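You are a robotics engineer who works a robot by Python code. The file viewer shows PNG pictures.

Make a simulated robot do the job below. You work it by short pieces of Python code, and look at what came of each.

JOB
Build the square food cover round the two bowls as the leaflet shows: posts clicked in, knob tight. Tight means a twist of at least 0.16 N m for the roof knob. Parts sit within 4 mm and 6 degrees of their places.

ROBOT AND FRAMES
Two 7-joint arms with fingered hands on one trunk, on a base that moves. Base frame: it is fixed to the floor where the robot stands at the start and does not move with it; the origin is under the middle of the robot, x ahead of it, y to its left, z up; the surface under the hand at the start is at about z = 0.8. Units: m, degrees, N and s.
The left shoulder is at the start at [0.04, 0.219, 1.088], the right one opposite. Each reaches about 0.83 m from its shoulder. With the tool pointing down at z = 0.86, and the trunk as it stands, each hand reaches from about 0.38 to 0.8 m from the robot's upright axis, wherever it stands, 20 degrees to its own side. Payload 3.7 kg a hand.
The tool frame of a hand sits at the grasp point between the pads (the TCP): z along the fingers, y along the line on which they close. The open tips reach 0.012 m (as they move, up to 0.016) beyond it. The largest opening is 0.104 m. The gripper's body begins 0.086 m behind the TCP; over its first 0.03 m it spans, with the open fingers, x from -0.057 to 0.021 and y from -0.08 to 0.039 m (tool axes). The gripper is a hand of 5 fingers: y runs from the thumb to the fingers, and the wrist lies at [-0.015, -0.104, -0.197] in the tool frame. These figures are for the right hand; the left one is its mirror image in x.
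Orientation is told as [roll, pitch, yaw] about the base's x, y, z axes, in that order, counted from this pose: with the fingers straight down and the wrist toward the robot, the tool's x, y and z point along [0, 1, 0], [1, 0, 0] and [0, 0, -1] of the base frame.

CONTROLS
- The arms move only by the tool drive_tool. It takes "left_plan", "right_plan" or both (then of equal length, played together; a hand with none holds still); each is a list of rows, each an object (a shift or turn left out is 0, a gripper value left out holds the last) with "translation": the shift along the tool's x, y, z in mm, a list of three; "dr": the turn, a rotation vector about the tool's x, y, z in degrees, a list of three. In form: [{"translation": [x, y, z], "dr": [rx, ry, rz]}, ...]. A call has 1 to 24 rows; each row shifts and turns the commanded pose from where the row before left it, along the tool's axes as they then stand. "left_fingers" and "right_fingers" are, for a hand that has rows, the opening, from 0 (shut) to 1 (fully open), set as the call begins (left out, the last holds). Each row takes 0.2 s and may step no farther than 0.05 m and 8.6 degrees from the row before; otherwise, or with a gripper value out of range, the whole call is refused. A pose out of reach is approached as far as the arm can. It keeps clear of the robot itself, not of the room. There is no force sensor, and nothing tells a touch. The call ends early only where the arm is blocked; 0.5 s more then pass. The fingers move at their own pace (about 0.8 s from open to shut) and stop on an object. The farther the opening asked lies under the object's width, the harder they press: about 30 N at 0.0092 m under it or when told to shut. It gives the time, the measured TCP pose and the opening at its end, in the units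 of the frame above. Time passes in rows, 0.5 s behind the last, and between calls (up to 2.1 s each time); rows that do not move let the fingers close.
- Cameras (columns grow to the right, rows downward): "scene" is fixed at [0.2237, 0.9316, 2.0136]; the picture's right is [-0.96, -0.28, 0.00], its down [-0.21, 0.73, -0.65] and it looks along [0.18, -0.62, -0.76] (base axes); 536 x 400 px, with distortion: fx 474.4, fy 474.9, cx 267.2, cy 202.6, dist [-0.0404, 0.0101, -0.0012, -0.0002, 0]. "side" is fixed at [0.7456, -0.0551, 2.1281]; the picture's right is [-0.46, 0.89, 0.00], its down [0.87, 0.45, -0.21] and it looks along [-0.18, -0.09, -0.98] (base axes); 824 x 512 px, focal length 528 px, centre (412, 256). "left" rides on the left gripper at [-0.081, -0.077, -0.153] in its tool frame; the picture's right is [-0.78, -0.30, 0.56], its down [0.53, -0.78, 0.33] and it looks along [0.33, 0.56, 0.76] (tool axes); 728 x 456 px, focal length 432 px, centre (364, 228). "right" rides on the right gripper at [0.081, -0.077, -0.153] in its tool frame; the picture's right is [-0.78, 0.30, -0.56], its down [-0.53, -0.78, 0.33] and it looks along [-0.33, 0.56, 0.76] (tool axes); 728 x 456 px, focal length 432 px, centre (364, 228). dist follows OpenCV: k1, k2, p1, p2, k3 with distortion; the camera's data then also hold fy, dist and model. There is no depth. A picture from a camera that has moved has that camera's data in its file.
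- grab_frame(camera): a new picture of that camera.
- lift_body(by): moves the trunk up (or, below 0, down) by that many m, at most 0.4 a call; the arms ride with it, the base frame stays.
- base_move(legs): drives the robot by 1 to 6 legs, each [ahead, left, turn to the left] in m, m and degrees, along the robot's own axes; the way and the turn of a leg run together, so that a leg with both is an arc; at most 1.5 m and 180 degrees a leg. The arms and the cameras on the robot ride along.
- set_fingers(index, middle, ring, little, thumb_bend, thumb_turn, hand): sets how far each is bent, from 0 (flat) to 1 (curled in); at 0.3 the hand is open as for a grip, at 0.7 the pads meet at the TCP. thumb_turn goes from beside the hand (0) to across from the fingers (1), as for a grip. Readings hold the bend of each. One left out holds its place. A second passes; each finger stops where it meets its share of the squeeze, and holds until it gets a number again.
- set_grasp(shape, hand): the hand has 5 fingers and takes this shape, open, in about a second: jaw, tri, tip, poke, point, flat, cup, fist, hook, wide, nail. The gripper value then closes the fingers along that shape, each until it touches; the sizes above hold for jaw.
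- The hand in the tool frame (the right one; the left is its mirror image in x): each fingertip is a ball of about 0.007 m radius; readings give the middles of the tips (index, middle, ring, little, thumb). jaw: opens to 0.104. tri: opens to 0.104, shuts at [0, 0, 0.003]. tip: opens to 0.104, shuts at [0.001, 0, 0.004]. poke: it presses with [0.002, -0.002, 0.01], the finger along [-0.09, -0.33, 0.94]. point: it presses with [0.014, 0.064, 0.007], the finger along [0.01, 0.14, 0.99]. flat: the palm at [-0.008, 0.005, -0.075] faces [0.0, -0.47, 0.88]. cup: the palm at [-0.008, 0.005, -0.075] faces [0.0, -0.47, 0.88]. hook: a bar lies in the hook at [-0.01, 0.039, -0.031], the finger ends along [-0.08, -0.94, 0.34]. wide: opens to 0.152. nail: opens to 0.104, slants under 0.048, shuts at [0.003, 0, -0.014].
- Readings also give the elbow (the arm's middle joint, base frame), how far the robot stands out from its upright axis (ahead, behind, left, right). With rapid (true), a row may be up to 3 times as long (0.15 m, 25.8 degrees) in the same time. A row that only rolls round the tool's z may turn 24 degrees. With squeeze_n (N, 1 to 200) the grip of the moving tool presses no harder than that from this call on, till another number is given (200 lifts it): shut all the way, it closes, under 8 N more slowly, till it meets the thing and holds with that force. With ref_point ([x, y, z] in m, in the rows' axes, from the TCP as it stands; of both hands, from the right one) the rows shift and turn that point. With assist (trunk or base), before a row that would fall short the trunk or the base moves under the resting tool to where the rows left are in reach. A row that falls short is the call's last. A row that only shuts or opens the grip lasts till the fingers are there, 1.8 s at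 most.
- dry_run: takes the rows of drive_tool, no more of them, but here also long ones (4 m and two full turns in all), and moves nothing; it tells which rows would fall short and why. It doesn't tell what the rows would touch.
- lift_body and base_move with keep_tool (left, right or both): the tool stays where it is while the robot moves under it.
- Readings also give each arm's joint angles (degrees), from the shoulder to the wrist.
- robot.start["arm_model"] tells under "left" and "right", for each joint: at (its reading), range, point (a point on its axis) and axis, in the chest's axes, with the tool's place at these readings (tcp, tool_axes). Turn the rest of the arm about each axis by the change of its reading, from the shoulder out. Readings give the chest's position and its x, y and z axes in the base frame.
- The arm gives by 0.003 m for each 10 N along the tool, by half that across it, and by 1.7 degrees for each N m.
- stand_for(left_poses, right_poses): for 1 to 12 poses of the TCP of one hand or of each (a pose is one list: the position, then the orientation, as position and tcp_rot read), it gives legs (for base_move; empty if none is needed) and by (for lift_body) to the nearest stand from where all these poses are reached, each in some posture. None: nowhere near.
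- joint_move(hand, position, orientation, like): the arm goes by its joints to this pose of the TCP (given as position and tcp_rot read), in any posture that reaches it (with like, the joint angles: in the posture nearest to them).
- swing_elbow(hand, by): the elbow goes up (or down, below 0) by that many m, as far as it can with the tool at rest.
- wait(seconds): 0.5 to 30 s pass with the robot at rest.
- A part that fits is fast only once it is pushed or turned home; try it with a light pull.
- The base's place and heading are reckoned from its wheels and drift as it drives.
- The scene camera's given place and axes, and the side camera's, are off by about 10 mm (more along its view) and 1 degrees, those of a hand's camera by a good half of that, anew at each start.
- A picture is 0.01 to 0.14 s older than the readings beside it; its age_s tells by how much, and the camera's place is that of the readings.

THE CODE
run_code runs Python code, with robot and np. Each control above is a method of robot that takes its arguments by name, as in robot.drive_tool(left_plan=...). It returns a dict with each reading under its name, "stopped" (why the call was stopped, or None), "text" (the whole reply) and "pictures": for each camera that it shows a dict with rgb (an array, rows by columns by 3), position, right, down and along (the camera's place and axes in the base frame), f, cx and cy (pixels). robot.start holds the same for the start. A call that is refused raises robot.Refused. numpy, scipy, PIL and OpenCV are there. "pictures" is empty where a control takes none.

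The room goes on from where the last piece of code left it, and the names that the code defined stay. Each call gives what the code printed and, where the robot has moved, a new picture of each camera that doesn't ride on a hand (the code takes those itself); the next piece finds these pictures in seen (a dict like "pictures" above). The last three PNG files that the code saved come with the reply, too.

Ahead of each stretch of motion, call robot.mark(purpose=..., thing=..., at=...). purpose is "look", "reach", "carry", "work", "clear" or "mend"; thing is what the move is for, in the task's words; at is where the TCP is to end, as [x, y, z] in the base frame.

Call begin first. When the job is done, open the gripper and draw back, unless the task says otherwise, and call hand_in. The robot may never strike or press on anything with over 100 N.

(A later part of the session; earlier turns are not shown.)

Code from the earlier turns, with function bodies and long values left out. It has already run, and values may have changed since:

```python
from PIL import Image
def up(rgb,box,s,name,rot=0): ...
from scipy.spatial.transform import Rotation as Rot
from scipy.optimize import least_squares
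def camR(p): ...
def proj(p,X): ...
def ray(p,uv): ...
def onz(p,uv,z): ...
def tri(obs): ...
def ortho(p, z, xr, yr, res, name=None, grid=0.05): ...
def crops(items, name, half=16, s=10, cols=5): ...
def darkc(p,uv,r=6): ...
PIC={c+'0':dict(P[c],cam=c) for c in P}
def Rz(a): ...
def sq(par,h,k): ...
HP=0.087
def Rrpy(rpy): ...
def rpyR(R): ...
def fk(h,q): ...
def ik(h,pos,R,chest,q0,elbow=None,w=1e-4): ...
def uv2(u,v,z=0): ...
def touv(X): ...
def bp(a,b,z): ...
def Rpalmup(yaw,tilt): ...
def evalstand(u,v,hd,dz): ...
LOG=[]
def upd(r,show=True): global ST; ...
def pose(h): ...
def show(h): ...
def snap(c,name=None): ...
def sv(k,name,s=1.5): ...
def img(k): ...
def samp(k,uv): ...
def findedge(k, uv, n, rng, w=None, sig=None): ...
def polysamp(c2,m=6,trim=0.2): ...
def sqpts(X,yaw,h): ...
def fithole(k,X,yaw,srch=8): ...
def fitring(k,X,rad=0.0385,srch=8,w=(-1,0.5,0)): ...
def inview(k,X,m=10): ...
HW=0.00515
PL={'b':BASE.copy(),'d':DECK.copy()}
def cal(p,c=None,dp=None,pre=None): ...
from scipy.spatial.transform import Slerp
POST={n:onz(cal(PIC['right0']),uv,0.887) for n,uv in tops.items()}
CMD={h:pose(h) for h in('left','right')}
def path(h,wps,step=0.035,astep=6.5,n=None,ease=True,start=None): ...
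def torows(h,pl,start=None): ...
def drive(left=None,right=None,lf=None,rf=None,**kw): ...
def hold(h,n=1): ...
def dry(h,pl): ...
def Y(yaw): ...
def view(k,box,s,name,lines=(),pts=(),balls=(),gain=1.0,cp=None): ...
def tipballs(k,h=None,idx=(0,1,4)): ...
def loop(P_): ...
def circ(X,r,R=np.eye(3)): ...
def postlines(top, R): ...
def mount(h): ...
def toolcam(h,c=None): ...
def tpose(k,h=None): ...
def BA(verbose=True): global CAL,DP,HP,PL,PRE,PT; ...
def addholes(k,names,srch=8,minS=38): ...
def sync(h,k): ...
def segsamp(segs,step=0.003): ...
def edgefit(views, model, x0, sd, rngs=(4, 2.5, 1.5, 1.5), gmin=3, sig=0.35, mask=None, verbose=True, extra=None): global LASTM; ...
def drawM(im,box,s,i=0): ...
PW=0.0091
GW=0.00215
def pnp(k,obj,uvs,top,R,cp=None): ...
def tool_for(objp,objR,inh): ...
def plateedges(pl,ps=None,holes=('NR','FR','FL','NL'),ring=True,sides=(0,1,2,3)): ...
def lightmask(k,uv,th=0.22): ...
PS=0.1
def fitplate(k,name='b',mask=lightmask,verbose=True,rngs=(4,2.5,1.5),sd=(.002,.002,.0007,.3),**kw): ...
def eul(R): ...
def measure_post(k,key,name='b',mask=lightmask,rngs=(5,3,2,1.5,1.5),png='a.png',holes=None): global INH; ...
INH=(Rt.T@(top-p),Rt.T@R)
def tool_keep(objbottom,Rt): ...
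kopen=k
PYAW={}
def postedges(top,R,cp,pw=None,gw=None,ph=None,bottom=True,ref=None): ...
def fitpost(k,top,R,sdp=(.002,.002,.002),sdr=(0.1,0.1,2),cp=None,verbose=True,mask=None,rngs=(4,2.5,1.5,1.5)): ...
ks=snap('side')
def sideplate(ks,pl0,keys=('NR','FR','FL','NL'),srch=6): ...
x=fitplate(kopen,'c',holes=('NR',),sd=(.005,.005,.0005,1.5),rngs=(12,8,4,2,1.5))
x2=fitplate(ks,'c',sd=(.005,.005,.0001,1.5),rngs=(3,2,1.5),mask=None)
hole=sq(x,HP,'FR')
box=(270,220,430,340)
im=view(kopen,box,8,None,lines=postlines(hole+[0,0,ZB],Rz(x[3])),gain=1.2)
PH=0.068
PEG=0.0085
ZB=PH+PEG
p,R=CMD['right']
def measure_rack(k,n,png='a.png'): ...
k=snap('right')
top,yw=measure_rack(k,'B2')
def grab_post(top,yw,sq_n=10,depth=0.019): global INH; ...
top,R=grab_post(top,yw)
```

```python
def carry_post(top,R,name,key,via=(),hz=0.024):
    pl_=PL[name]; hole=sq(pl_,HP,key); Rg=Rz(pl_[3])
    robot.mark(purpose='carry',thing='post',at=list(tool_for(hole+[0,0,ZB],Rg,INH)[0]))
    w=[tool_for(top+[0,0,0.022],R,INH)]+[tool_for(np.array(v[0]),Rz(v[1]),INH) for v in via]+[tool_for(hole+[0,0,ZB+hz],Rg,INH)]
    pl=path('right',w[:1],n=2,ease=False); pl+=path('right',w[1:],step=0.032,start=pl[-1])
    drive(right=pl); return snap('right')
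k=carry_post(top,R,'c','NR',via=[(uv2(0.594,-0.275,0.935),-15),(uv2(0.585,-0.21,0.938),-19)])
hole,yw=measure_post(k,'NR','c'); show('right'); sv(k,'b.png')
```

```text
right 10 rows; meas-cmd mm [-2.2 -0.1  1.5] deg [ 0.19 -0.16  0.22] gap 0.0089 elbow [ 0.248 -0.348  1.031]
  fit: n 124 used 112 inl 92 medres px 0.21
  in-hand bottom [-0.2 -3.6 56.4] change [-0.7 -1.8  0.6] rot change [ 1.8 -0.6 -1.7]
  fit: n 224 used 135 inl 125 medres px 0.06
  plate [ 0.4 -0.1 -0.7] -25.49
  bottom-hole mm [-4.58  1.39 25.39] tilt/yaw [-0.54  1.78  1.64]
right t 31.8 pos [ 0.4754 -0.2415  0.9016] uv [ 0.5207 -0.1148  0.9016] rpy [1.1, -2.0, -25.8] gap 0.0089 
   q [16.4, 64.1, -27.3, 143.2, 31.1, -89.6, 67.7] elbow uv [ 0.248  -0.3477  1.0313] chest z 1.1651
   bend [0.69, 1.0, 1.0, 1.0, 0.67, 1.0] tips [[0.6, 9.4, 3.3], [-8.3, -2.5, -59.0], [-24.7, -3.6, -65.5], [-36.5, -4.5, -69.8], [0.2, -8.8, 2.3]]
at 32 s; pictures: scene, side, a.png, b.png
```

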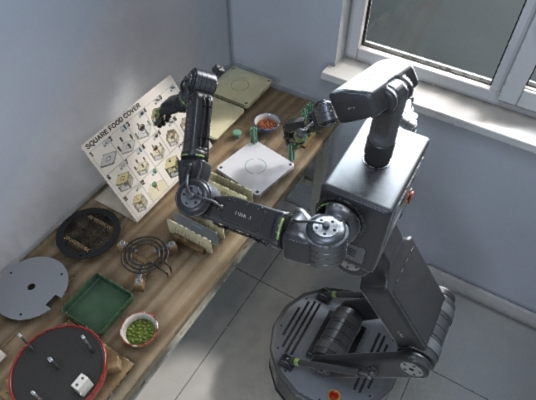

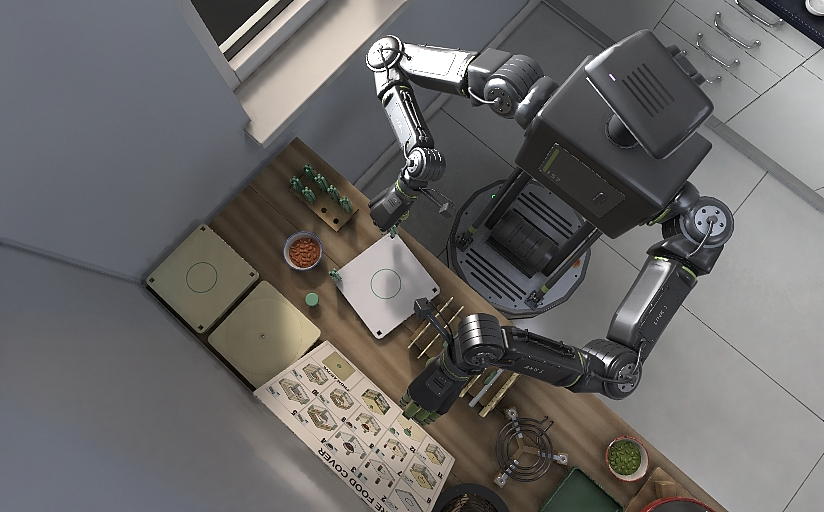

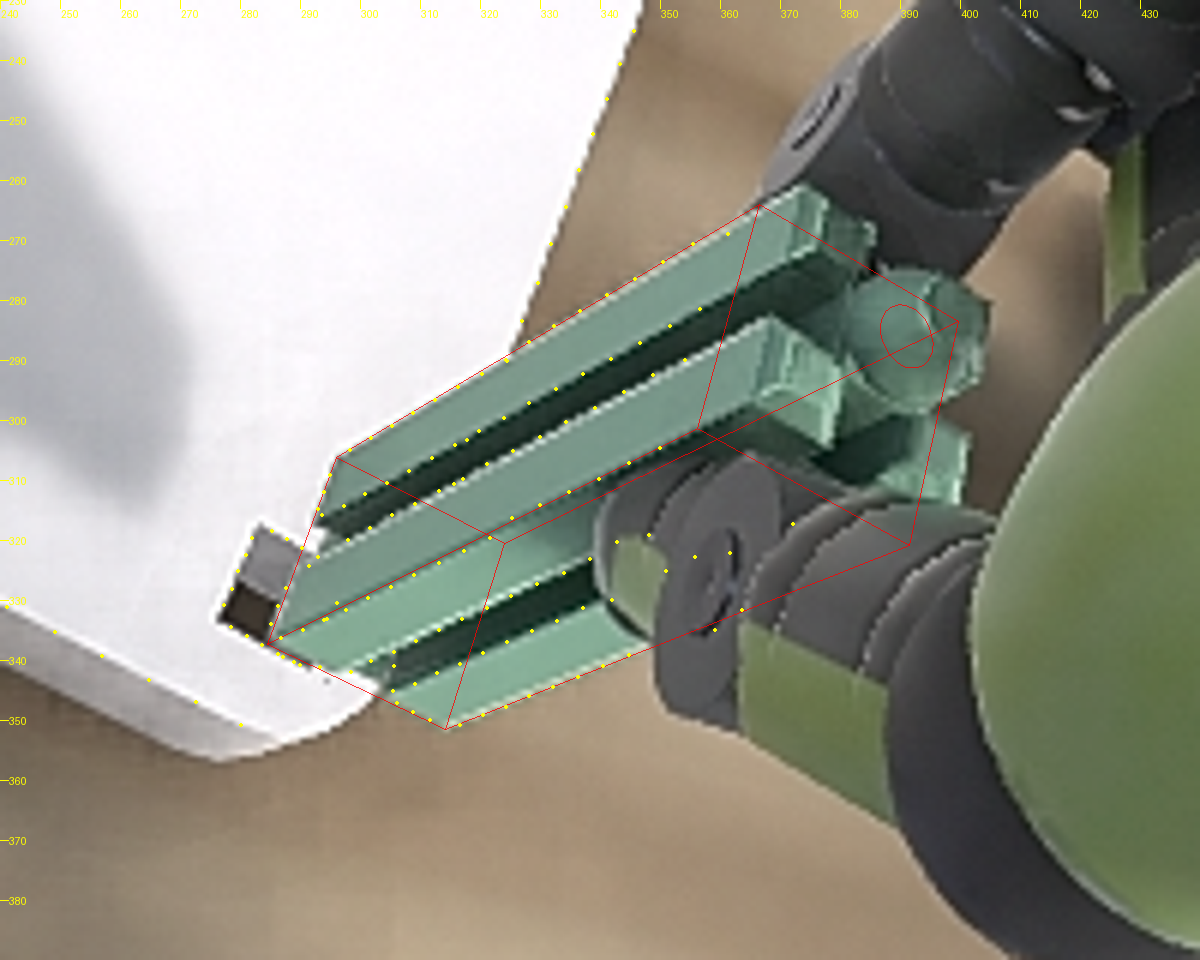

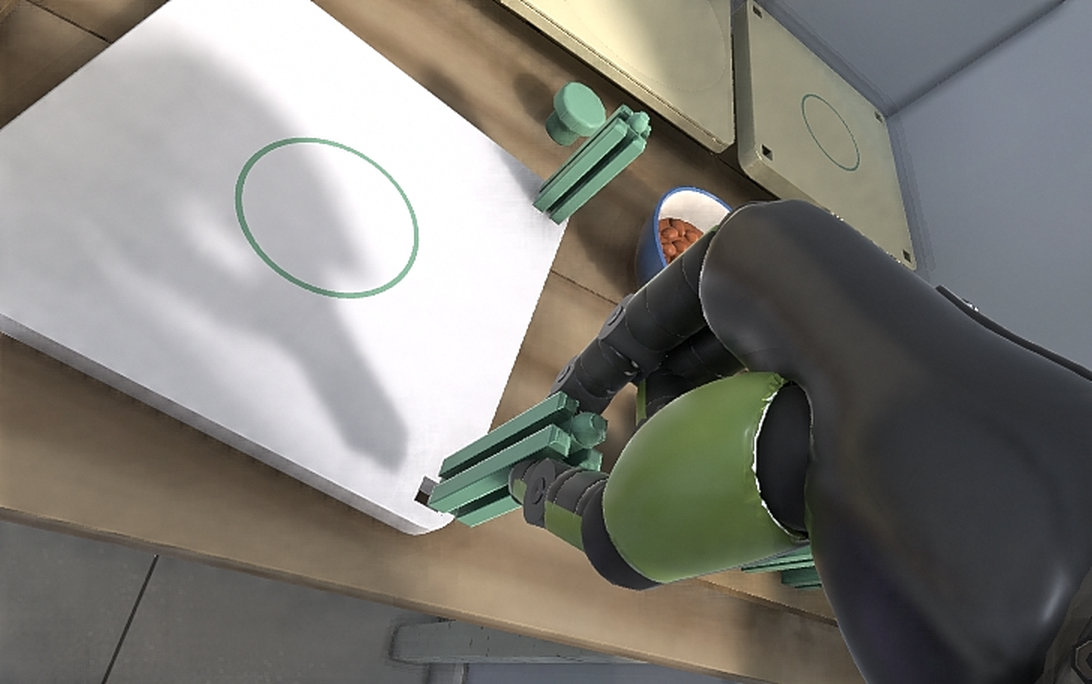

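```python
k2h=k
def postedges(top,R,cp,pw=None,gw=None,ph=None,bottom=True,ref=None,tops=True,peg=None):
    pw=pw or PW; gw=gw or GW; ph=ph or PH; peg=peg or PEG
    t0,R0_=ref or (top,R)
    c=R0_.T@(cp['position']-t0); sx,sy=np.sign(c[0]),np.sign(c[1]); zt=-peg; zb=-peg-ph
    vx,vy=abs(c[0])>0.02,abs(c[1])>0.02
    E=[(sx*pw,-sy*pw),(-sx*pw,sy*pw),(sx*pw,sy*pw)]
    if vx: E+=[(sx*pw,gw),(sx*pw,-gw)]
    if vy: E+=[(gw,sy*pw),(-gw,sy*pw)]
    A=[];D=[]
    for x,y in E:
        for t in np.linspace(0.07,0.96,16): A.append((x,y,zt-t*ph));D.append((0,0,1))
    for s in(-1,1):
        for t in (0.2,0.35,0.5,0.65,0.8):
            q=s*(gw+t*(pw-gw)); A+= [(sx*pw,q,zb),(q,sy*pw,zb)]; D+=[(0,1,0),(1,0,0)]
            if tops and t>0.3: A+= [(sx*pw,q,zt),(q,sy*pw,zt)]; D+=[(0,1,0),(1,0,0)]
    if tops:
        for a in np.linspace(0,2*np.pi,14,endpoint=False): A.append((0.0021*np.cos(a),0.0021*np.sin(a),0));D.append((-np.sin(a),np.cos(a),0))
    return top+np.array(A)@R.T,np.array(D,float)@R.T
# calibrate on the seated post (two views) 
V=[(kk,cal(PIC[kk])) for kk in(kopen,k2h)]
for kk,nm in ((kopen,'a'),):
    pl=fitplate(kk,'c',holes=('NR',),verbose=False); hole=sq(pl,HP,'FR'); R=Rz(pl[3])
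    x,cv=edgefit([(kk,cal(PIC[kk]))],lambda x,k,cp:postedges(hole+[x[0],x[1],x[2]+x[3]],Rz(x[4]),cp,ph=x[2],peg=x[3],pw=x[5],ref=(hole,R)),[0,0,PH,PEG,pl[3],PW],[.001,.001,.002,.002,1,.0003],rngs=(2.5,1.5,1.5)); print(x)
    box=(350,225,420,295); im=view(kk,box,14,None,gain=1.4); drawM(im,box,14).save('a.png')
```

```text
fit: n 162 used 161 inl 153 medres px 0.14
[  0.0004  -0.0006   0.0683   0.0081 -26.17     0.0091]
at 32 s; pictures: a.png
```

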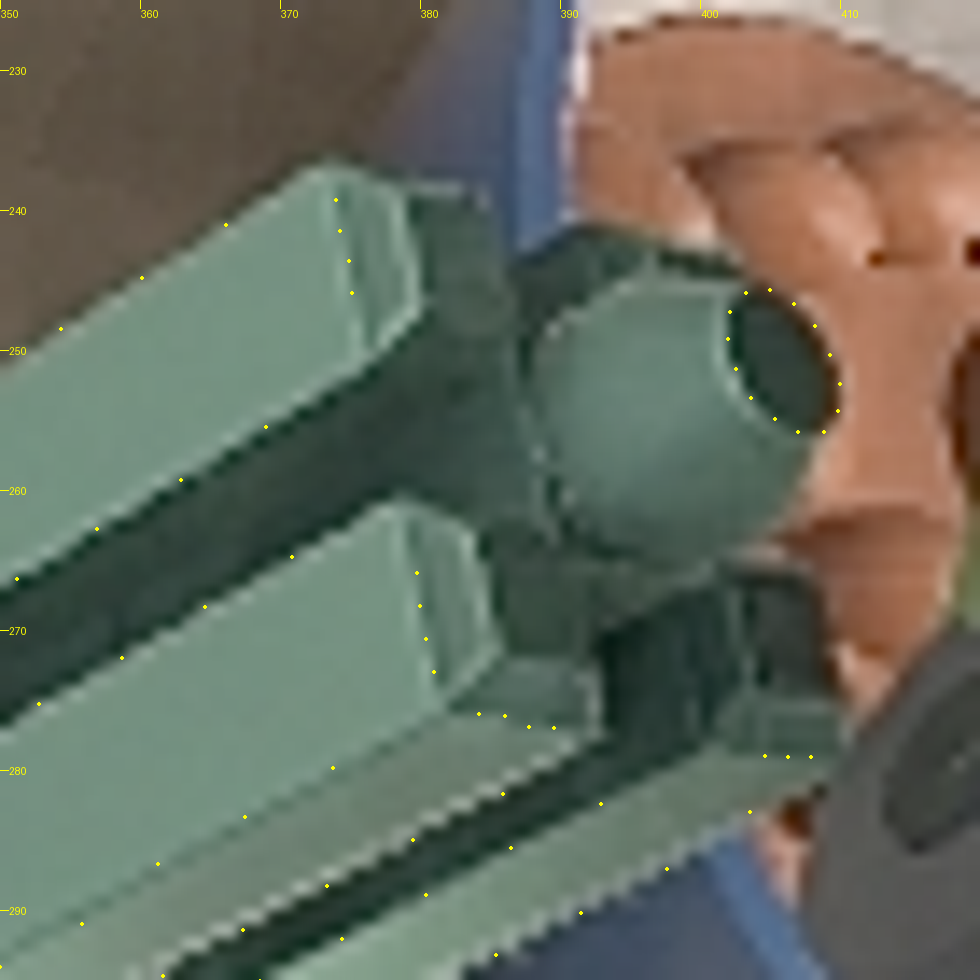

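```python
PH=0.0683;PEG=0.0081;ZB=PH+PEG
def fitscore(views,model,x):
    s=0
    for k,cp in views:
        X,D=model(x,k,cp)[:2]; uv=proj(cp,X); t=proj(cp,X+1e-4*D)-uv; t/=np.linalg.norm(t,axis=1)[:,None]; n=np.c_[t[:,1],-t[:,0]]
        d,g=findedge(k,uv,n,1.5); s+=(np.clip((g-3)/8,0,1)*np.exp(-0.5*(d/0.5)**2)).sum()
    return s
def fitpost(k,top,R,sdp=(.002,.002,.002),sdr=(0.1,0.1,2),cp=None,verbose=True,mask=None,rngs=(4,2.5,1.5,1.5)):
    cp=cp or cal(PIC[k]); V=[(k,cp)]; sd=list(sdp)+list(sdr)
    def run(top,R,rngs,tops):
        f=lambda x:(top+x[:3],Rot.from_rotvec(np.radians(x[3:])).as_matrix()@R); m=lambda x,k,cp:postedges(*f(x),cp,ref=(top,R),tops=tops)
        x,cv=edgefit(V,m,np.zeros(6),sd,verbose=False,mask=mask,rngs=rngs); return fitscore(V,m,x),f(x),cv,LASTM
    _,(t1,R1),_,_=run(top,R,rngs[:-1],False)
    b=t1+R1@[0,0,-ZB]; out=[]
    for dl in ((0,) if sdr[0]<0.5 else (-0.003,0,0.002,0.004)):
        t2=t1+R1[:,2]*dl; rb=(b-cp['position']); rt=(t2-cp['position'])
        f=least_squares(lambda s:[np.linalg.norm(rt*s[0]-rb*s[1])-ZB,0.03*(s[0]-1),0.03*(s[1]-1)],[1,1]).x
        t2=cp['position']+rt*f[0]; b2=cp['position']+rb*f[1]; z=(t2-b2)/np.linalg.norm(t2-b2)
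        R2=Rot.align_vectors([z],[R1[:,2]])[0].as_matrix()@R1
        out.append(run(t2,R2,(2,1.5,1.5),True))
    best=max(out,key=lambda o:o[0]); global LASTM; LASTM=best[3]
    if verbose: print('  post scores',[round(o[0]) for o in out],best[2].round(4))
    return best[1]+(best[2],)
hole,yw=measure_post(k2h,'NR','c')
```

```text
post scores [100, 99, 101, 95] [0.0002 0.0004 0.0005 0.1588 0.1097 0.2529]
  in-hand bottom [-0.1 -3.7 56. ] change [ 0.2 -0.2 -0.3] rot change [ 0.3  0.2 -0.1]
  fit: n 224 used 135 inl 125 medres px 0.06
  plate [ 0.4 -0.1 -0.7] -25.49
  bottom-hole mm [-4.66  1.6  25.82] tilt/yaw [-0.29  2.07  1.79]
at 32 s; pictures: a.png
```

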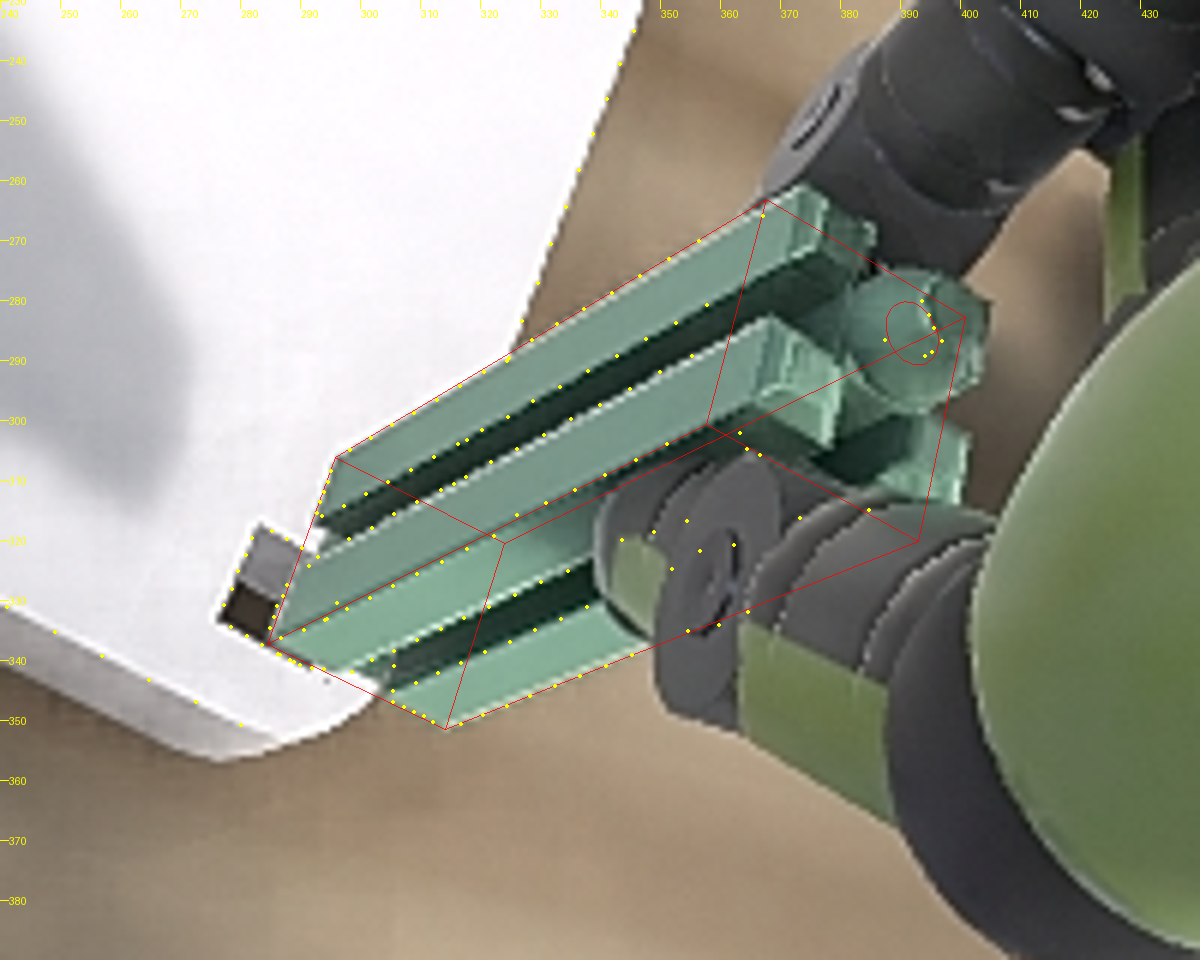

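```python
def greenmask(k,uv):
    ok=np.zeros(len(uv),int)
    for o in [(2,0),(-2,0),(0,2),(0,-2)]:
        V=samp(k,uv+o); ok+=(V[:,1]>V[:,0]*1.1)&(V[:,2]>V[:,0]*0.95)&(V[:,1]>V[:,2])
    return ok>=1
def fitpost(k,top,R,sdp=(.002,.002,.002),sdr=(0.1,0.1,2),cp=None,verbose=True,mask=greenmask,rngs=(4,2.5,1.5,1.5)):
    global LASTM
    cp=cp or cal(PIC[k]); V=[(k,cp)]; sd=list(sdp)+list(sdr)
    def run(top,R,rngs,tops,sig=0.35):
        f=lambda x:(top+x[:3],Rot.from_rotvec(np.radians(x[3:])).as_matrix()@R); m=lambda x,k,cp:postedges(*f(x),cp,ref=(top,R),tops=tops)
        x,cv=edgefit(V,m,np.zeros(6),sd,verbose=False,mask=mask,rngs=rngs,sig=sig); return fitscore(V,m,x),f(x),cv,LASTM
    _,(t1,R1),_,_=run(top,R,rngs[:-1],False)
    b=t1+R1@[0,0,-ZB]; out=[]
    for dl in ((0,) if sdr[0]<0.5 else (-0.002,0,0.002,0.004,0.006)):
        t2=t1+R1[:,2]*dl; rb=(b-cp['position']); rt=(t2-cp['position'])
        f=least_squares(lambda s:[np.linalg.norm(rt*s[0]-rb*s[1])-ZB,0.01*(s[0]-1),0.01*(s[1]-1)],[1,1]).x
        t2=cp['position']+rt*f[0]; b2=cp['position']+rb*f[1]; z=(t2-b2)/np.linalg.norm(t2-b2)
        R2=Rot.align_vectors([z],[R1[:,2]])[0].as_matrix()@R1
        out.append(run(t2,R2,(1.5,1.5),True))
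    best=max(out,key=lambda o:o[0]); LASTM=best[3]
    if verbose: print('  post scores',[round(o[0]) for o in out],best[2].round(4))
    return best[1]+(best[2],)
hole,yw=measure_post(k2h,'NR','c'); print(INH[0]*1000,(INH[0]+INH[1]@[0,0,-0.024])*1000)
```

```text
post scores [102, 98, 101, 97, 110] [0.0002 0.0004 0.0005 0.1377 0.0911 0.2325]
  in-hand bottom [ 0.6 -4.4 53.9] change [ 0.7 -0.6 -2. ] rot change [ 2.1  1.7 -0.1]
  fit: n 224 used 135 inl 125 medres px 0.06
  plate [ 0.4 -0.1 -0.7] -25.49
  bottom-hole mm [-4.99  2.53 27.84] tilt/yaw [1.46 4.08 2.1 ]
[  0.239    3.7137 -22.0263] [0.3675 1.1716 1.8383]
at 32 s; pictures: a.png
```

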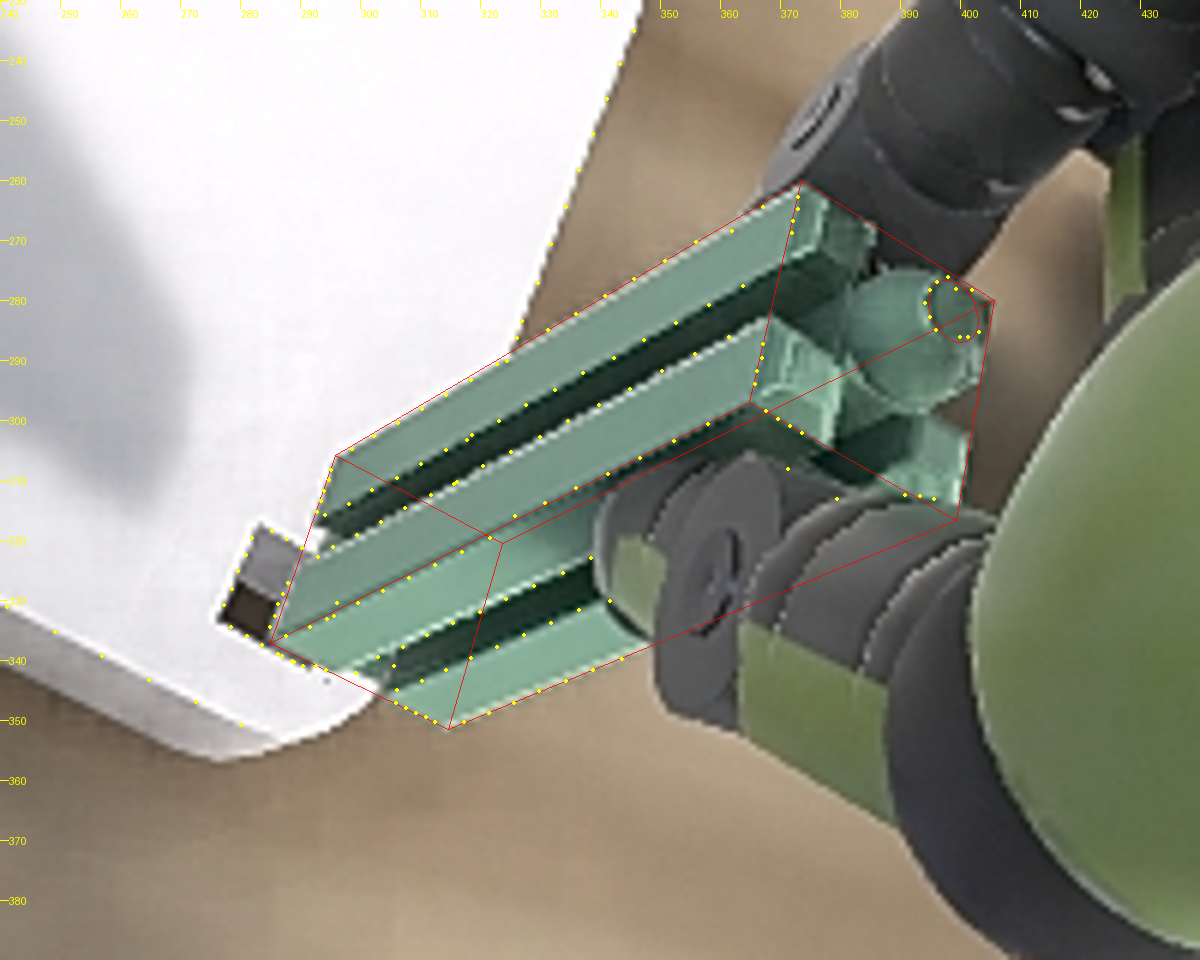

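```python
PL['c']=np.array([0.5946,-0.1996,0.8200,-25.5])
def approach_post(hole,yw,key,name,z=0.011,**kw):
    drive(right=path('right',[tool_for(hole+[0,0,ZB+z+0.005],Rz(yw),INH),tool_for(hole+[0,0,ZB+z],Rz(yw),INH)],n=4)); c0=CMD['right']
    k=snap('right'); print('  lag',((tpose(k)[0]-c0[0])*1000).round(1)); return measure_post(k,key,name,**kw)
hole,yw=approach_post(hole,yw,'NR','c',holes=('FL',))
```

```text
right 4 rows; meas-cmd mm [ 0.9 -0.1 -1.1] deg [-0.   -0.02  0.27] gap 0.0089 elbow [ 0.241 -0.342  1.017]
  lag [ 0.6 -0.5 -0.5]
  post scores [93, 110, 109, 99, 101] [0.0002 0.0004 0.0005 0.1424 0.0882 0.2278]
  in-hand bottom [ 0.2 -4.2 54.9] change [-0.5  0.1  1. ] rot change [ 0.3 -0.   0.2]
  fit: n 164 used 95 inl 95 medres px 0.05
  plate [-0.6  0.7 -0.3] -25.46
  bottom-hole mm [ 1.13 -1.68  9.47] tilt/yaw [-0.03  0.34  0.04]
at 33 s; pictures: scene, side, a.png
```

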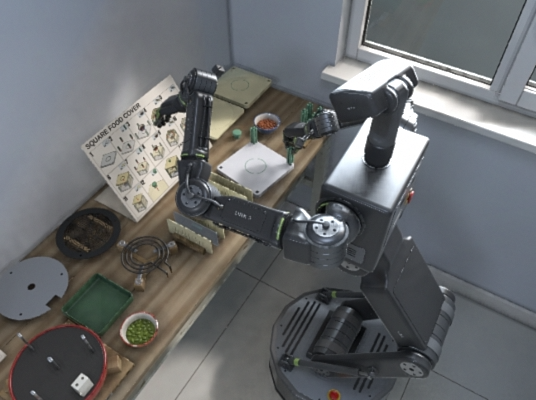

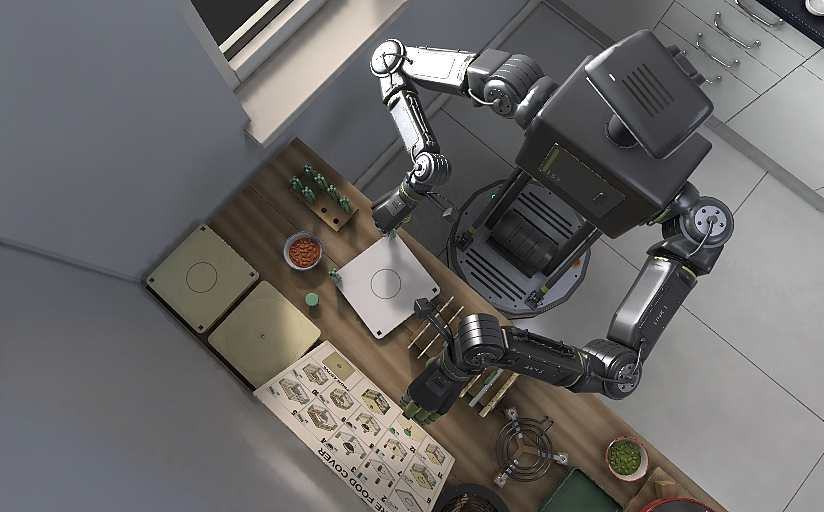

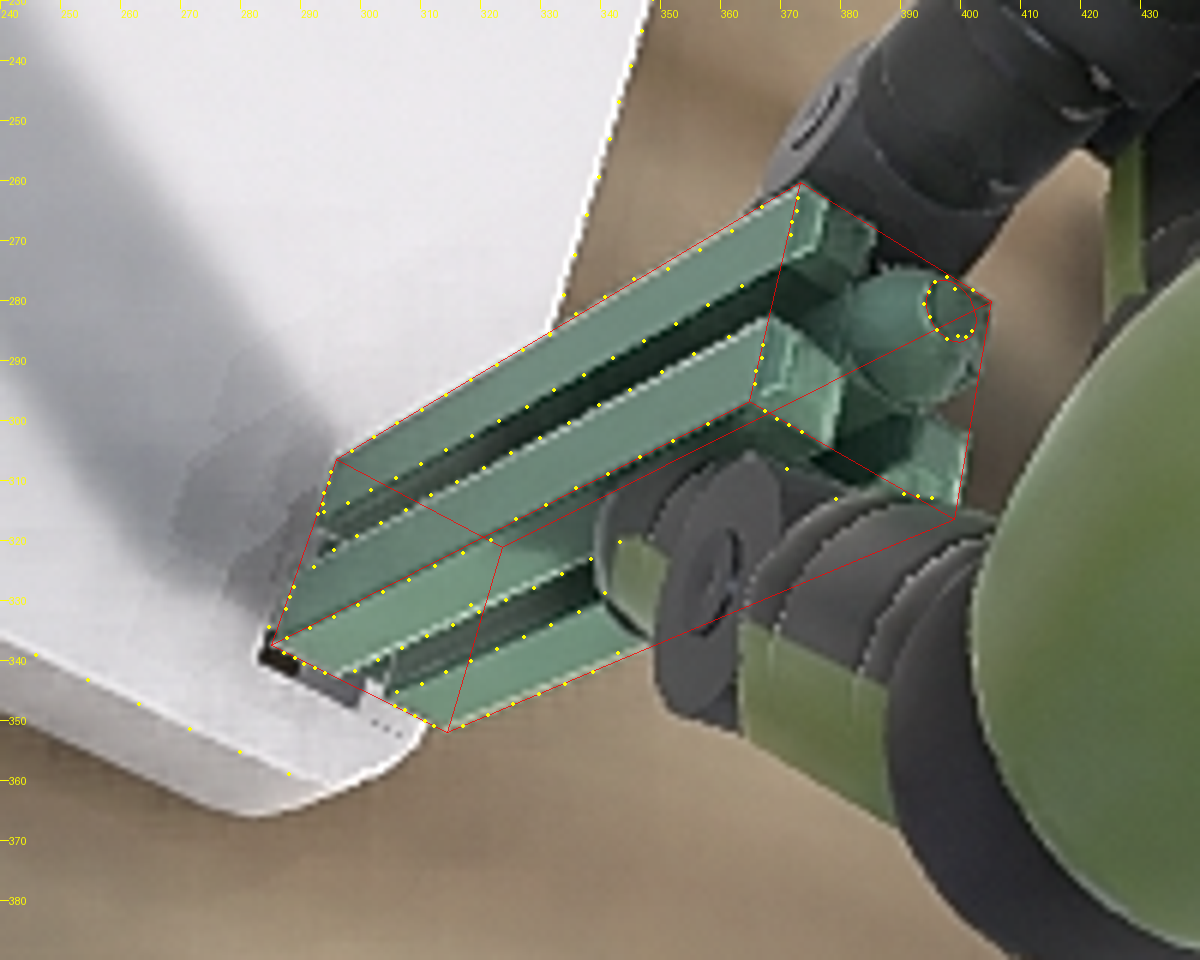

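```python
def insert_post(hole,yw,key,name,press=0.005,**kw):
    robot.mark(purpose='work',thing='post',at=list(tool_for(hole+[0,0,ZB],Rz(yw),INH)[0]))
    p,Rt=CMD['right']; z0=(p+Rt@(INH[0]+INH[1]@[0,0,-ZB]))[2]-hole[2]
    zs=[z0-0.0005,z0*0.7,z0*0.35,0,-press*0.5,-press]
    drive(right=[tool_for(hole+[0,0,ZB+z],Rz(yw),INH) for z in zs]); c0=CMD['right']
    k=snap('right'); print('  lag',((tpose(k)[0]-c0[0])*1000).round(1)); r=measure_post(k,key,name,**kw); CMD['right']=c0; return k
k=insert_post(hole,yw,'NR','c',holes=('FL',)); show('right')
```

```text
right 6 rows; meas-cmd mm [ 0.4 -1.4  4.1] deg [-0.18 -0.13 -0.08] gap 0.0079 elbow [ 0.239 -0.339  1.013]
  lag [ 0.1 -2.1  4.3]
  post scores [110, 102, 102, 92, 93] [0.0002 0.0004 0.0005 0.1457 0.0934 0.2168]
  in-hand bottom [-0.  -4.8 54.1] change [-0.2 -0.6 -0.8] rot change [ 0.4  0.  -0.6]
  fit: n 164 used 89 inl 88 medres px 0.16
  plate [-1.1 -1.   0.3] -25.61
  bottom-hole mm [ 0.25 -0.7  -0.58] tilt/yaw [-0.07  0.16  0.54]
right t 34.4 pos [ 0.477  -0.2404  0.8739] uv [ 0.522  -0.1133  0.8739] rpy [-0.4, -6.6, -27.7] gap 0.0079 
   q [11.3, 61.5, -32.2, 142.6, 16.5, -87.6, 70.5] elbow uv [ 0.2393 -0.3395  1.0129] chest z 1.1658
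   bend [0.69, 1.0, 1.0, 1.0, 0.67, 1.0] tips [[0.6, 9.4, 3.3], [-8.3, -2.5, -59.0], [-24.7, -3.6, -65.5], [-36.5, -4.5, -69.8], [0.2, -8.8, 2.3]]
at 34 s; pictures: scene, side, a.png
```

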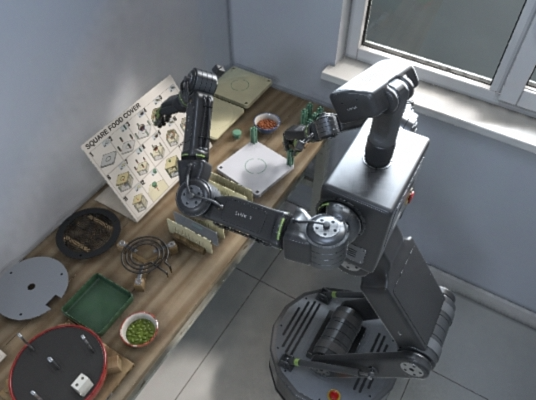

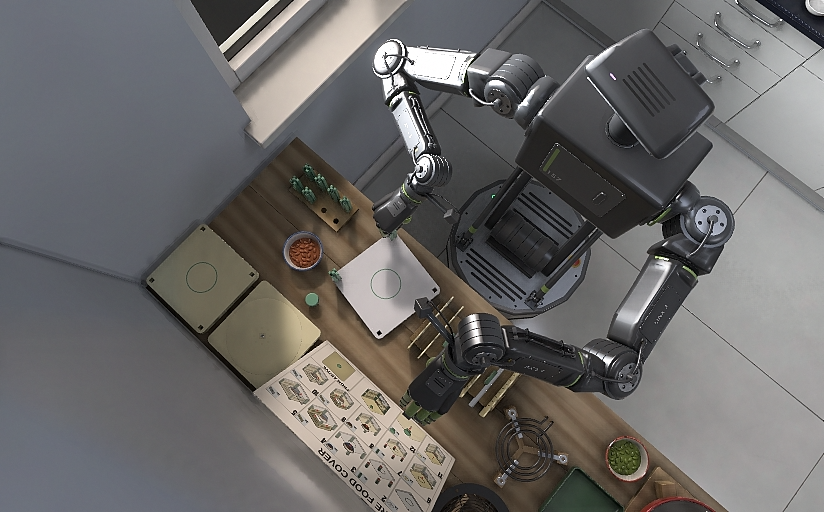

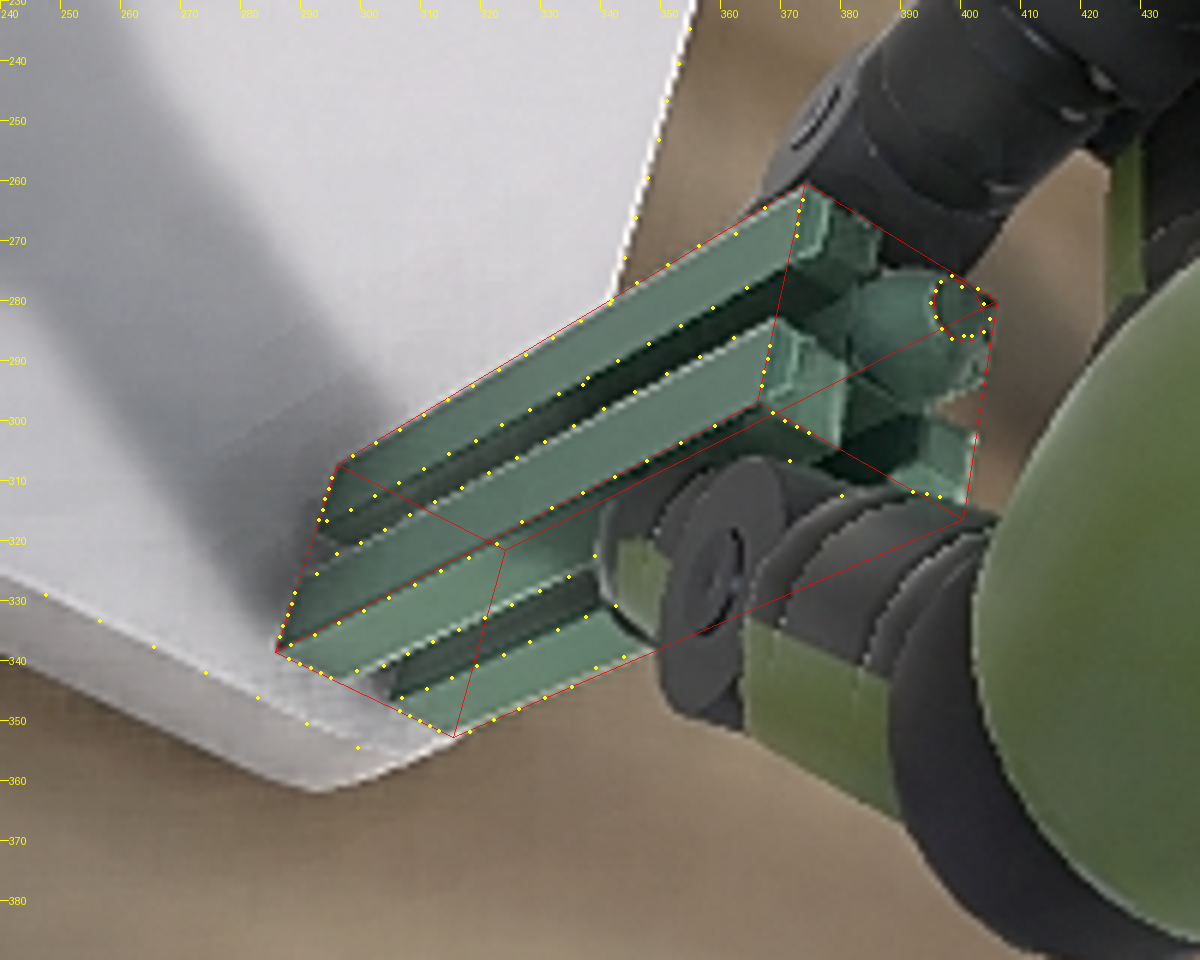

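```python
def appgap(k,key,name,**kw):
    p,Rt=tpose(k); cp=cal(PIC[k])
    top,R,cv=fitpost(k,p+Rt@INH[0],Rt@INH[1],sdp=(.001,.001,.001),sdr=(1,1,2),verbose=False); b=top+R@[0,0,-ZB]
    pl=fitplate(k,name,verbose=False,rngs=(5,3,1.5),**kw); hole=sq(pl,HP,key); d=b-cp['position']; X=cp['position']+d*(hole[2]-cp['position'][2])/d[2]
    h=d[:2]/np.linalg.norm(d[:2]); e=(X-hole)[:2]
    return round(float(e@h/np.linalg.norm(d[:2])*-d[2]*1000),2),round(float(np.cross(np.r_[h,0],np.r_[e,0])[2]*1000),2),round(float(b[2]*1000),1),(pl[:2]-PL[name][:2]).round(4)*1000
def pulltest(k0,key,name,extra=0.002,up_=0.0115,**kw):
    p1,R1=CMD['right']; p1=p1-[0,0,extra]
    drive(right=([(p1,R1)]*2 if extra else [])+[(p1+[0,0,z],R1) for z in (up_*0.45,up_*0.8,up_)]); c1=CMD['right']
    k=snap('right'); print('  hand rose mm',((tpose(k)[0]-tpose(k0)[0])*1000).round(1),'lag',((tpose(k)[0]-c1[0])*1000).round(1))
    print('  apparent gap, side, post z, plate shift: before',appgap(k0,key,name,**kw),'after',appgap(k,key,name,**kw))
    a=view(k0,(230,270,390,380),4.5,None);b=view(k,(230,270,390,380),4.5,None); o=Image.new('RGB',(1450,500)); o.paste(a,(0,0)); o.paste(b,(730,0)); o.save('b.png')
    return k
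kk=pulltest(k,'NR','c',holes=('FL',))
```

```text
right 5 rows; meas-cmd mm [-0.3  1.1 -2.3] deg [0.05 0.09 0.03] gap 0.0078 elbow [ 0.241 -0.344  1.016]
  hand rose mm [1.3 2.6 2.7] lag [ 1.5  0.4 -2.5]
  apparent gap, side, post z, plate shift: before (0.53, -0.03, 819.5, array([-1.1, -1. ])) after (1.14, -0.2, 822.0, array([0.6, 0.7]))
at 36 s; pictures: scene, side, b.png
```

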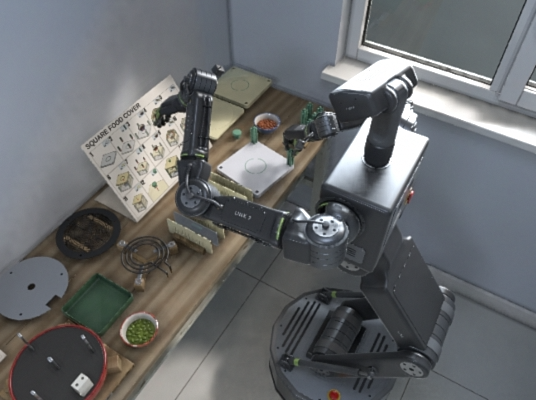

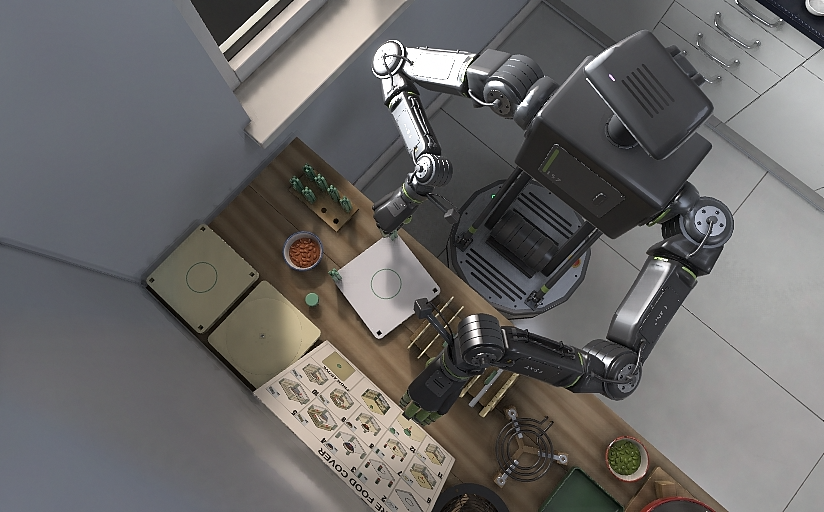

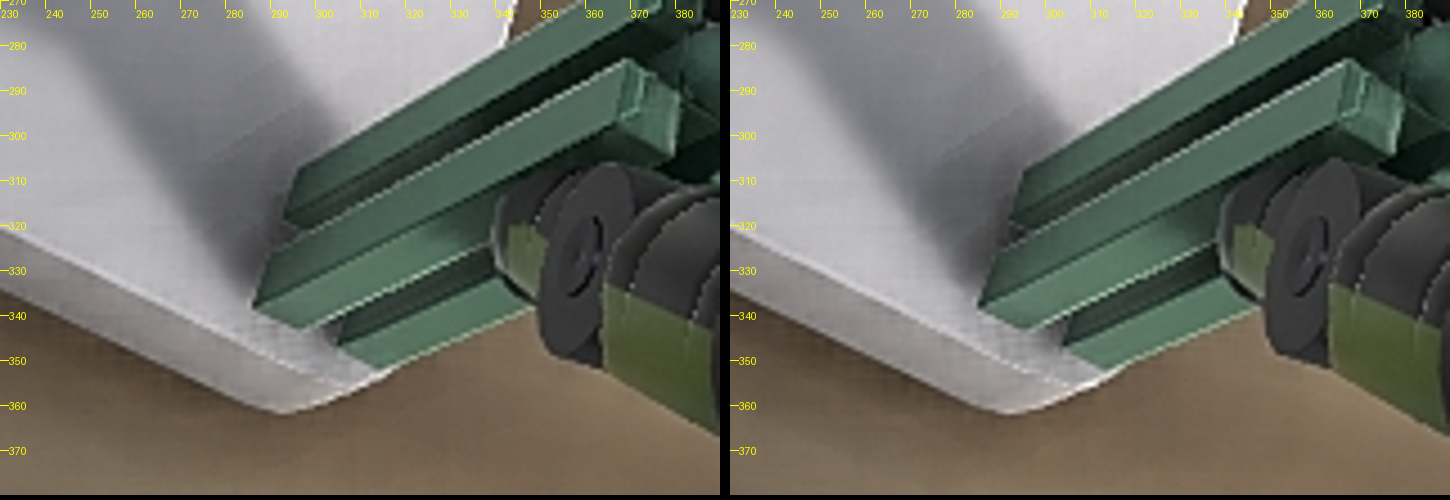

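```python
def release_and_go(n,down=0.005,zc=None,via=()):
    p1,R1=CMD['right']
    if down: drive(right=[(p1-[0,0,z],R1) for z in (down*0.6,down)])
    p,R=CMD['right']; zc=zc or p[2]+0.045
    robot.mark(purpose='clear',thing='post',at=list(np.r_[p[:2],zc]))
    if n is None: return
    tg=np.r_[POST[n][:2],0.912]
    robot.mark(purpose='reach',thing='post',at=list(np.r_[POST[n][:2],0.869]))
    mid=0.3*p+0.7*tg; mid[2]=max(0.928,0.5*zc+0.5*0.92+0.008)
    Rm=Slerp([0,1],Rot.from_matrix([R,Y(PYAW[n])]))(0.7).as_matrix()
    drive(right=hold('right',1)+path('right',[(np.r_[p[:2],zc],R)]+list(via)+[(mid,Rm),(tg,Y(PYAW[n]))],step=0.034),rf=0.5)
    return snap('right')
k=release_and_go('B3'); top,yw=measure_rack(k,'B3'); show('right')
```

```text
right 2 rows; meas-cmd mm [ 0.3 -0.3  0.5] deg [ 0.    0.   -0.07] gap 0.0054 elbow [ 0.24  -0.341  1.012]
right 11 rows; meas-cmd mm [ -7.3 234.2 -22.5] deg [ -2.59  -5.87 -13.1 ] gap 0.0535 elbow [ 0.245 -0.344  1.018]
  post scores [9] [0.0005 0.001  0.0006 0.199  0.1984 1.8095]
  post in tool [-205.5  109.7   15.3] vs map [-4.1  0.9 -0.2] [  0.01   0.05 -16.03]
right t 38.8 pos [ 0.4771 -0.2401  0.8895] uv [ 0.522  -0.113   0.8895] rpy [-0.3, -6.4, -27.7] gap 0.0535 
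   q [14.2, 62.4, -31.3, 144.1, 20.3, -90.0, 70.4] elbow uv [ 0.2447 -0.3441  1.0183] chest z 1.1665
   bend [0.49, 0.93, 0.95, 0.96, 0.49, 1.0] tips [[0.4, 33.3, 4.1], [-9.8, -3.3, -48.6], [-25.2, -8.0, -55.5], [-36.3, -7.8, -62.2], [0.7, -34.2, 2.5]]
at 39 s; pictures: scene, side, a.png
```

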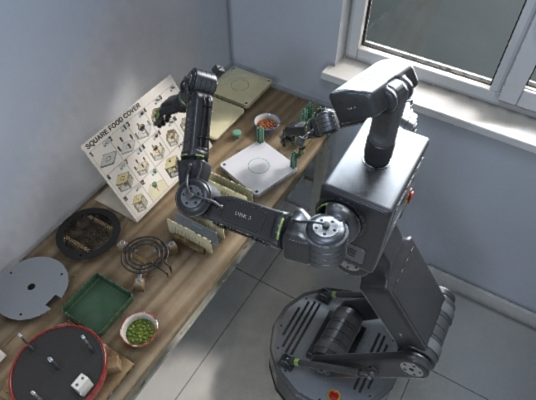

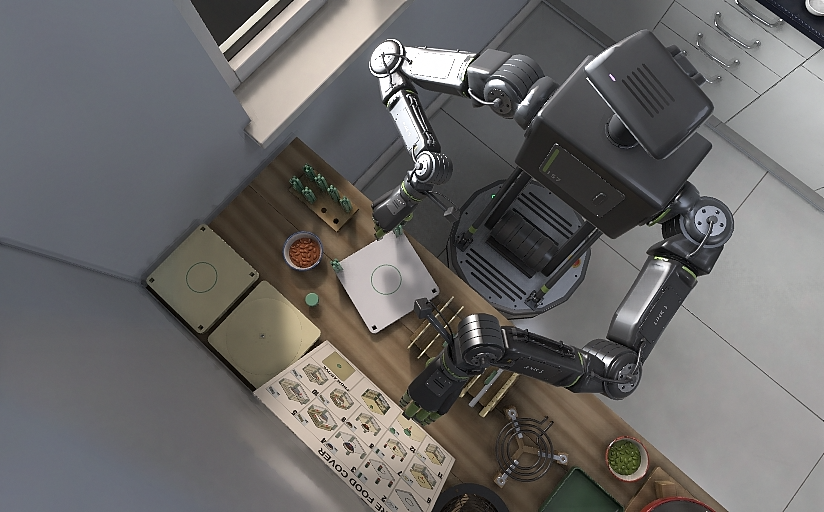

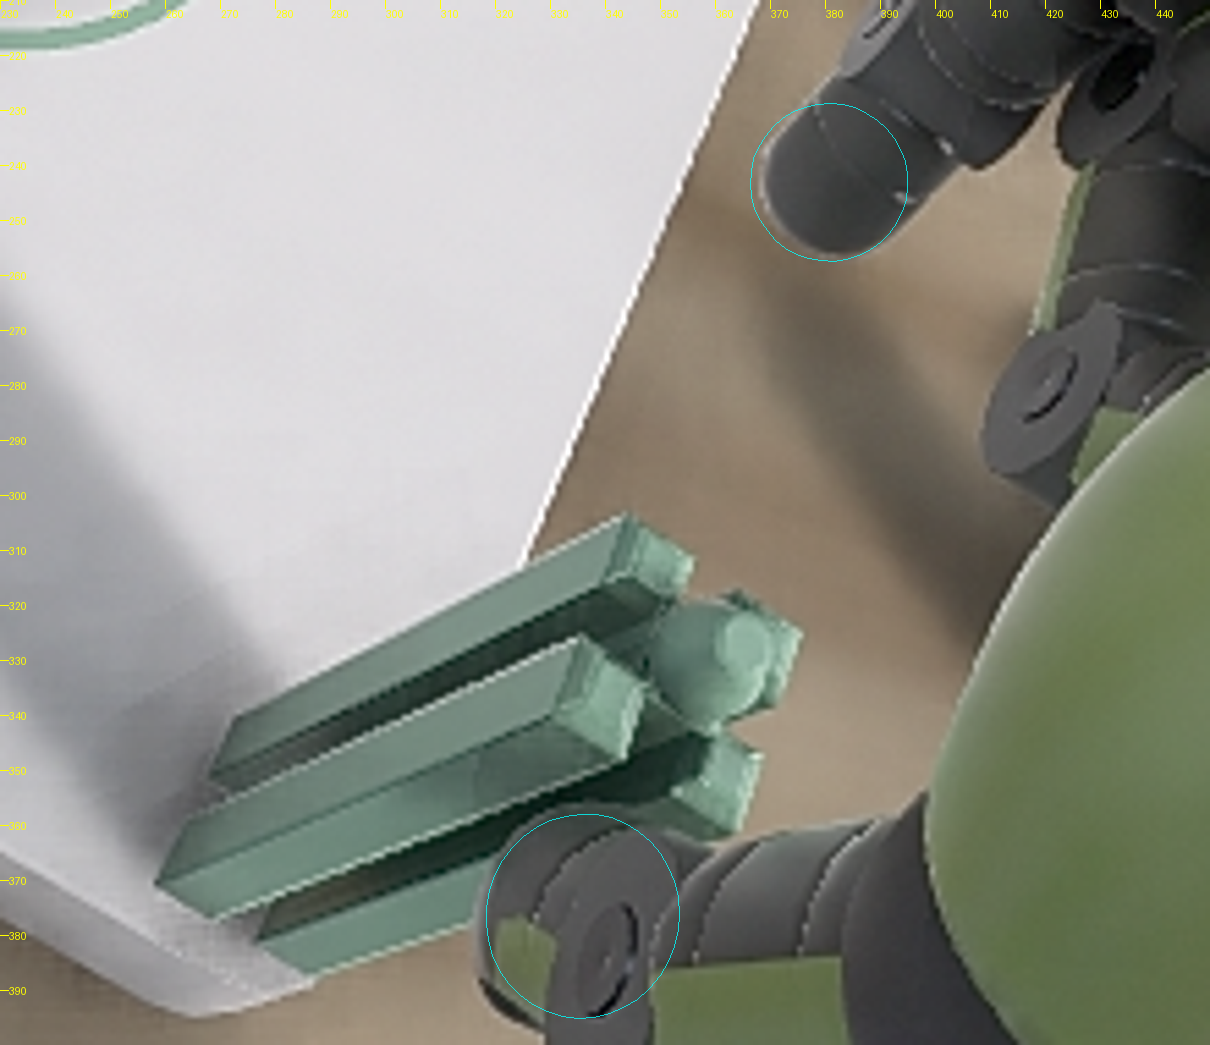

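```python
print([ (a,b) for a,b in LOG[-2].items() if not a.startswith(('left','right'))])
print([ (a,b) for a,b in LOG[-3].items() if not a.startswith(('left','right'))])
ks=snap('side')
def findplate(ks,pl0,rng=0.02,ry=8,mask=None):
    cp=cal(PIC[ks]); best=(-1,None)
    I=img(ks); 
    for dy in np.arange(-ry,ry+.1,1.5):
        X,D=plateedges(np.r_[pl0[:3],pl0[3]+dy],holes=()); Nn=np.c_[D[:,1],-D[:,0],0*D[:,0]]
        for a in np.arange(-rng,rng+1e-4,0.002):
            for b in np.arange(-rng,rng+1e-4,0.002):
                o=np.array([a,b,0]); s=np.clip(samp(ks,proj(cp,X+o-0.003*Nn))[:,2]-samp(ks,proj(cp,X+o+0.003*Nn))[:,2],-20,50).sum()
                if s>best[0]: best=(s,np.r_[pl0[:3]+o,pl0[3]+dy])
    return best[1]
PL['c']=findplate(ks,PL['c']); x2=fitplate(ks,'c',sd=(.005,.005,.0001,1.5),rngs=(2,1.5),mask=None); PL['c']=x2; print(x2)
x=fitplate(k,'c',holes=('FL',),sd=(.005,.005,.0005,1.5),rngs=(6,4,2,1.5)); print(x)
for n in ('NR','NL','FR','FL'): print(n,touv(sq(x,0.1,n)))
view(ks,(320,210,460,350),8,'b.png',lines=[loop(sqpts(x[:3],x[3],PS))]); sv(k,'a.png')
```

```text
[('stopped', None), ('clock', 38.8), ('trunk travel left (down, up)', [-0.403, 0.069]), ('robot x, y, heading', [0.1798, 0.1072, -14.1]), ('stands out', [0.666, 0.341, 0.327, 0.57]), ('chest position', [0.1814, 0.1073, 1.1665]), ('chest axes', [[0.9702, -0.2423, -0.002], [0.2423, 0.9702, 0.0013], [0.0016, -0.0018, 1.0]])]
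[('stopped', None), ('clock', 36.5), ('trunk travel left (down, up)', [-0.403, 0.069]), ('robot x, y, heading', [0.1797, 0.1072, -14.1]), ('stands out', [0.666, 0.341, 0.327, 0.568]), ('chest position', [0.1809, 0.1073, 1.1668]), ('chest axes', [[0.9702, -0.2425, -0.0016], [0.2425, 0.9702, 0.0014], [0.0012, -0.0017, 1.0]])]
  fit: n 224 used 214 inl 180 medres px 0.14
  plate [0.3 1.6 0. ] -31.8
[  0.5829  -0.204    0.82   -31.8027]
  fit: n 164 used 121 inl 120 medres px 0.08
  plate [1.4 0.4 1. ] -31.67
[  0.5844  -0.2037   0.821  -31.6742]
NR [ 0.4917 -0.1169  0.821 ]
NL [0.5507 0.0742 0.821 ]
FR [ 0.6828 -0.1759  0.821 ]
FL [0.7418 0.0152 0.821 ]
at 39 s; pictures: b.png, a.png
```

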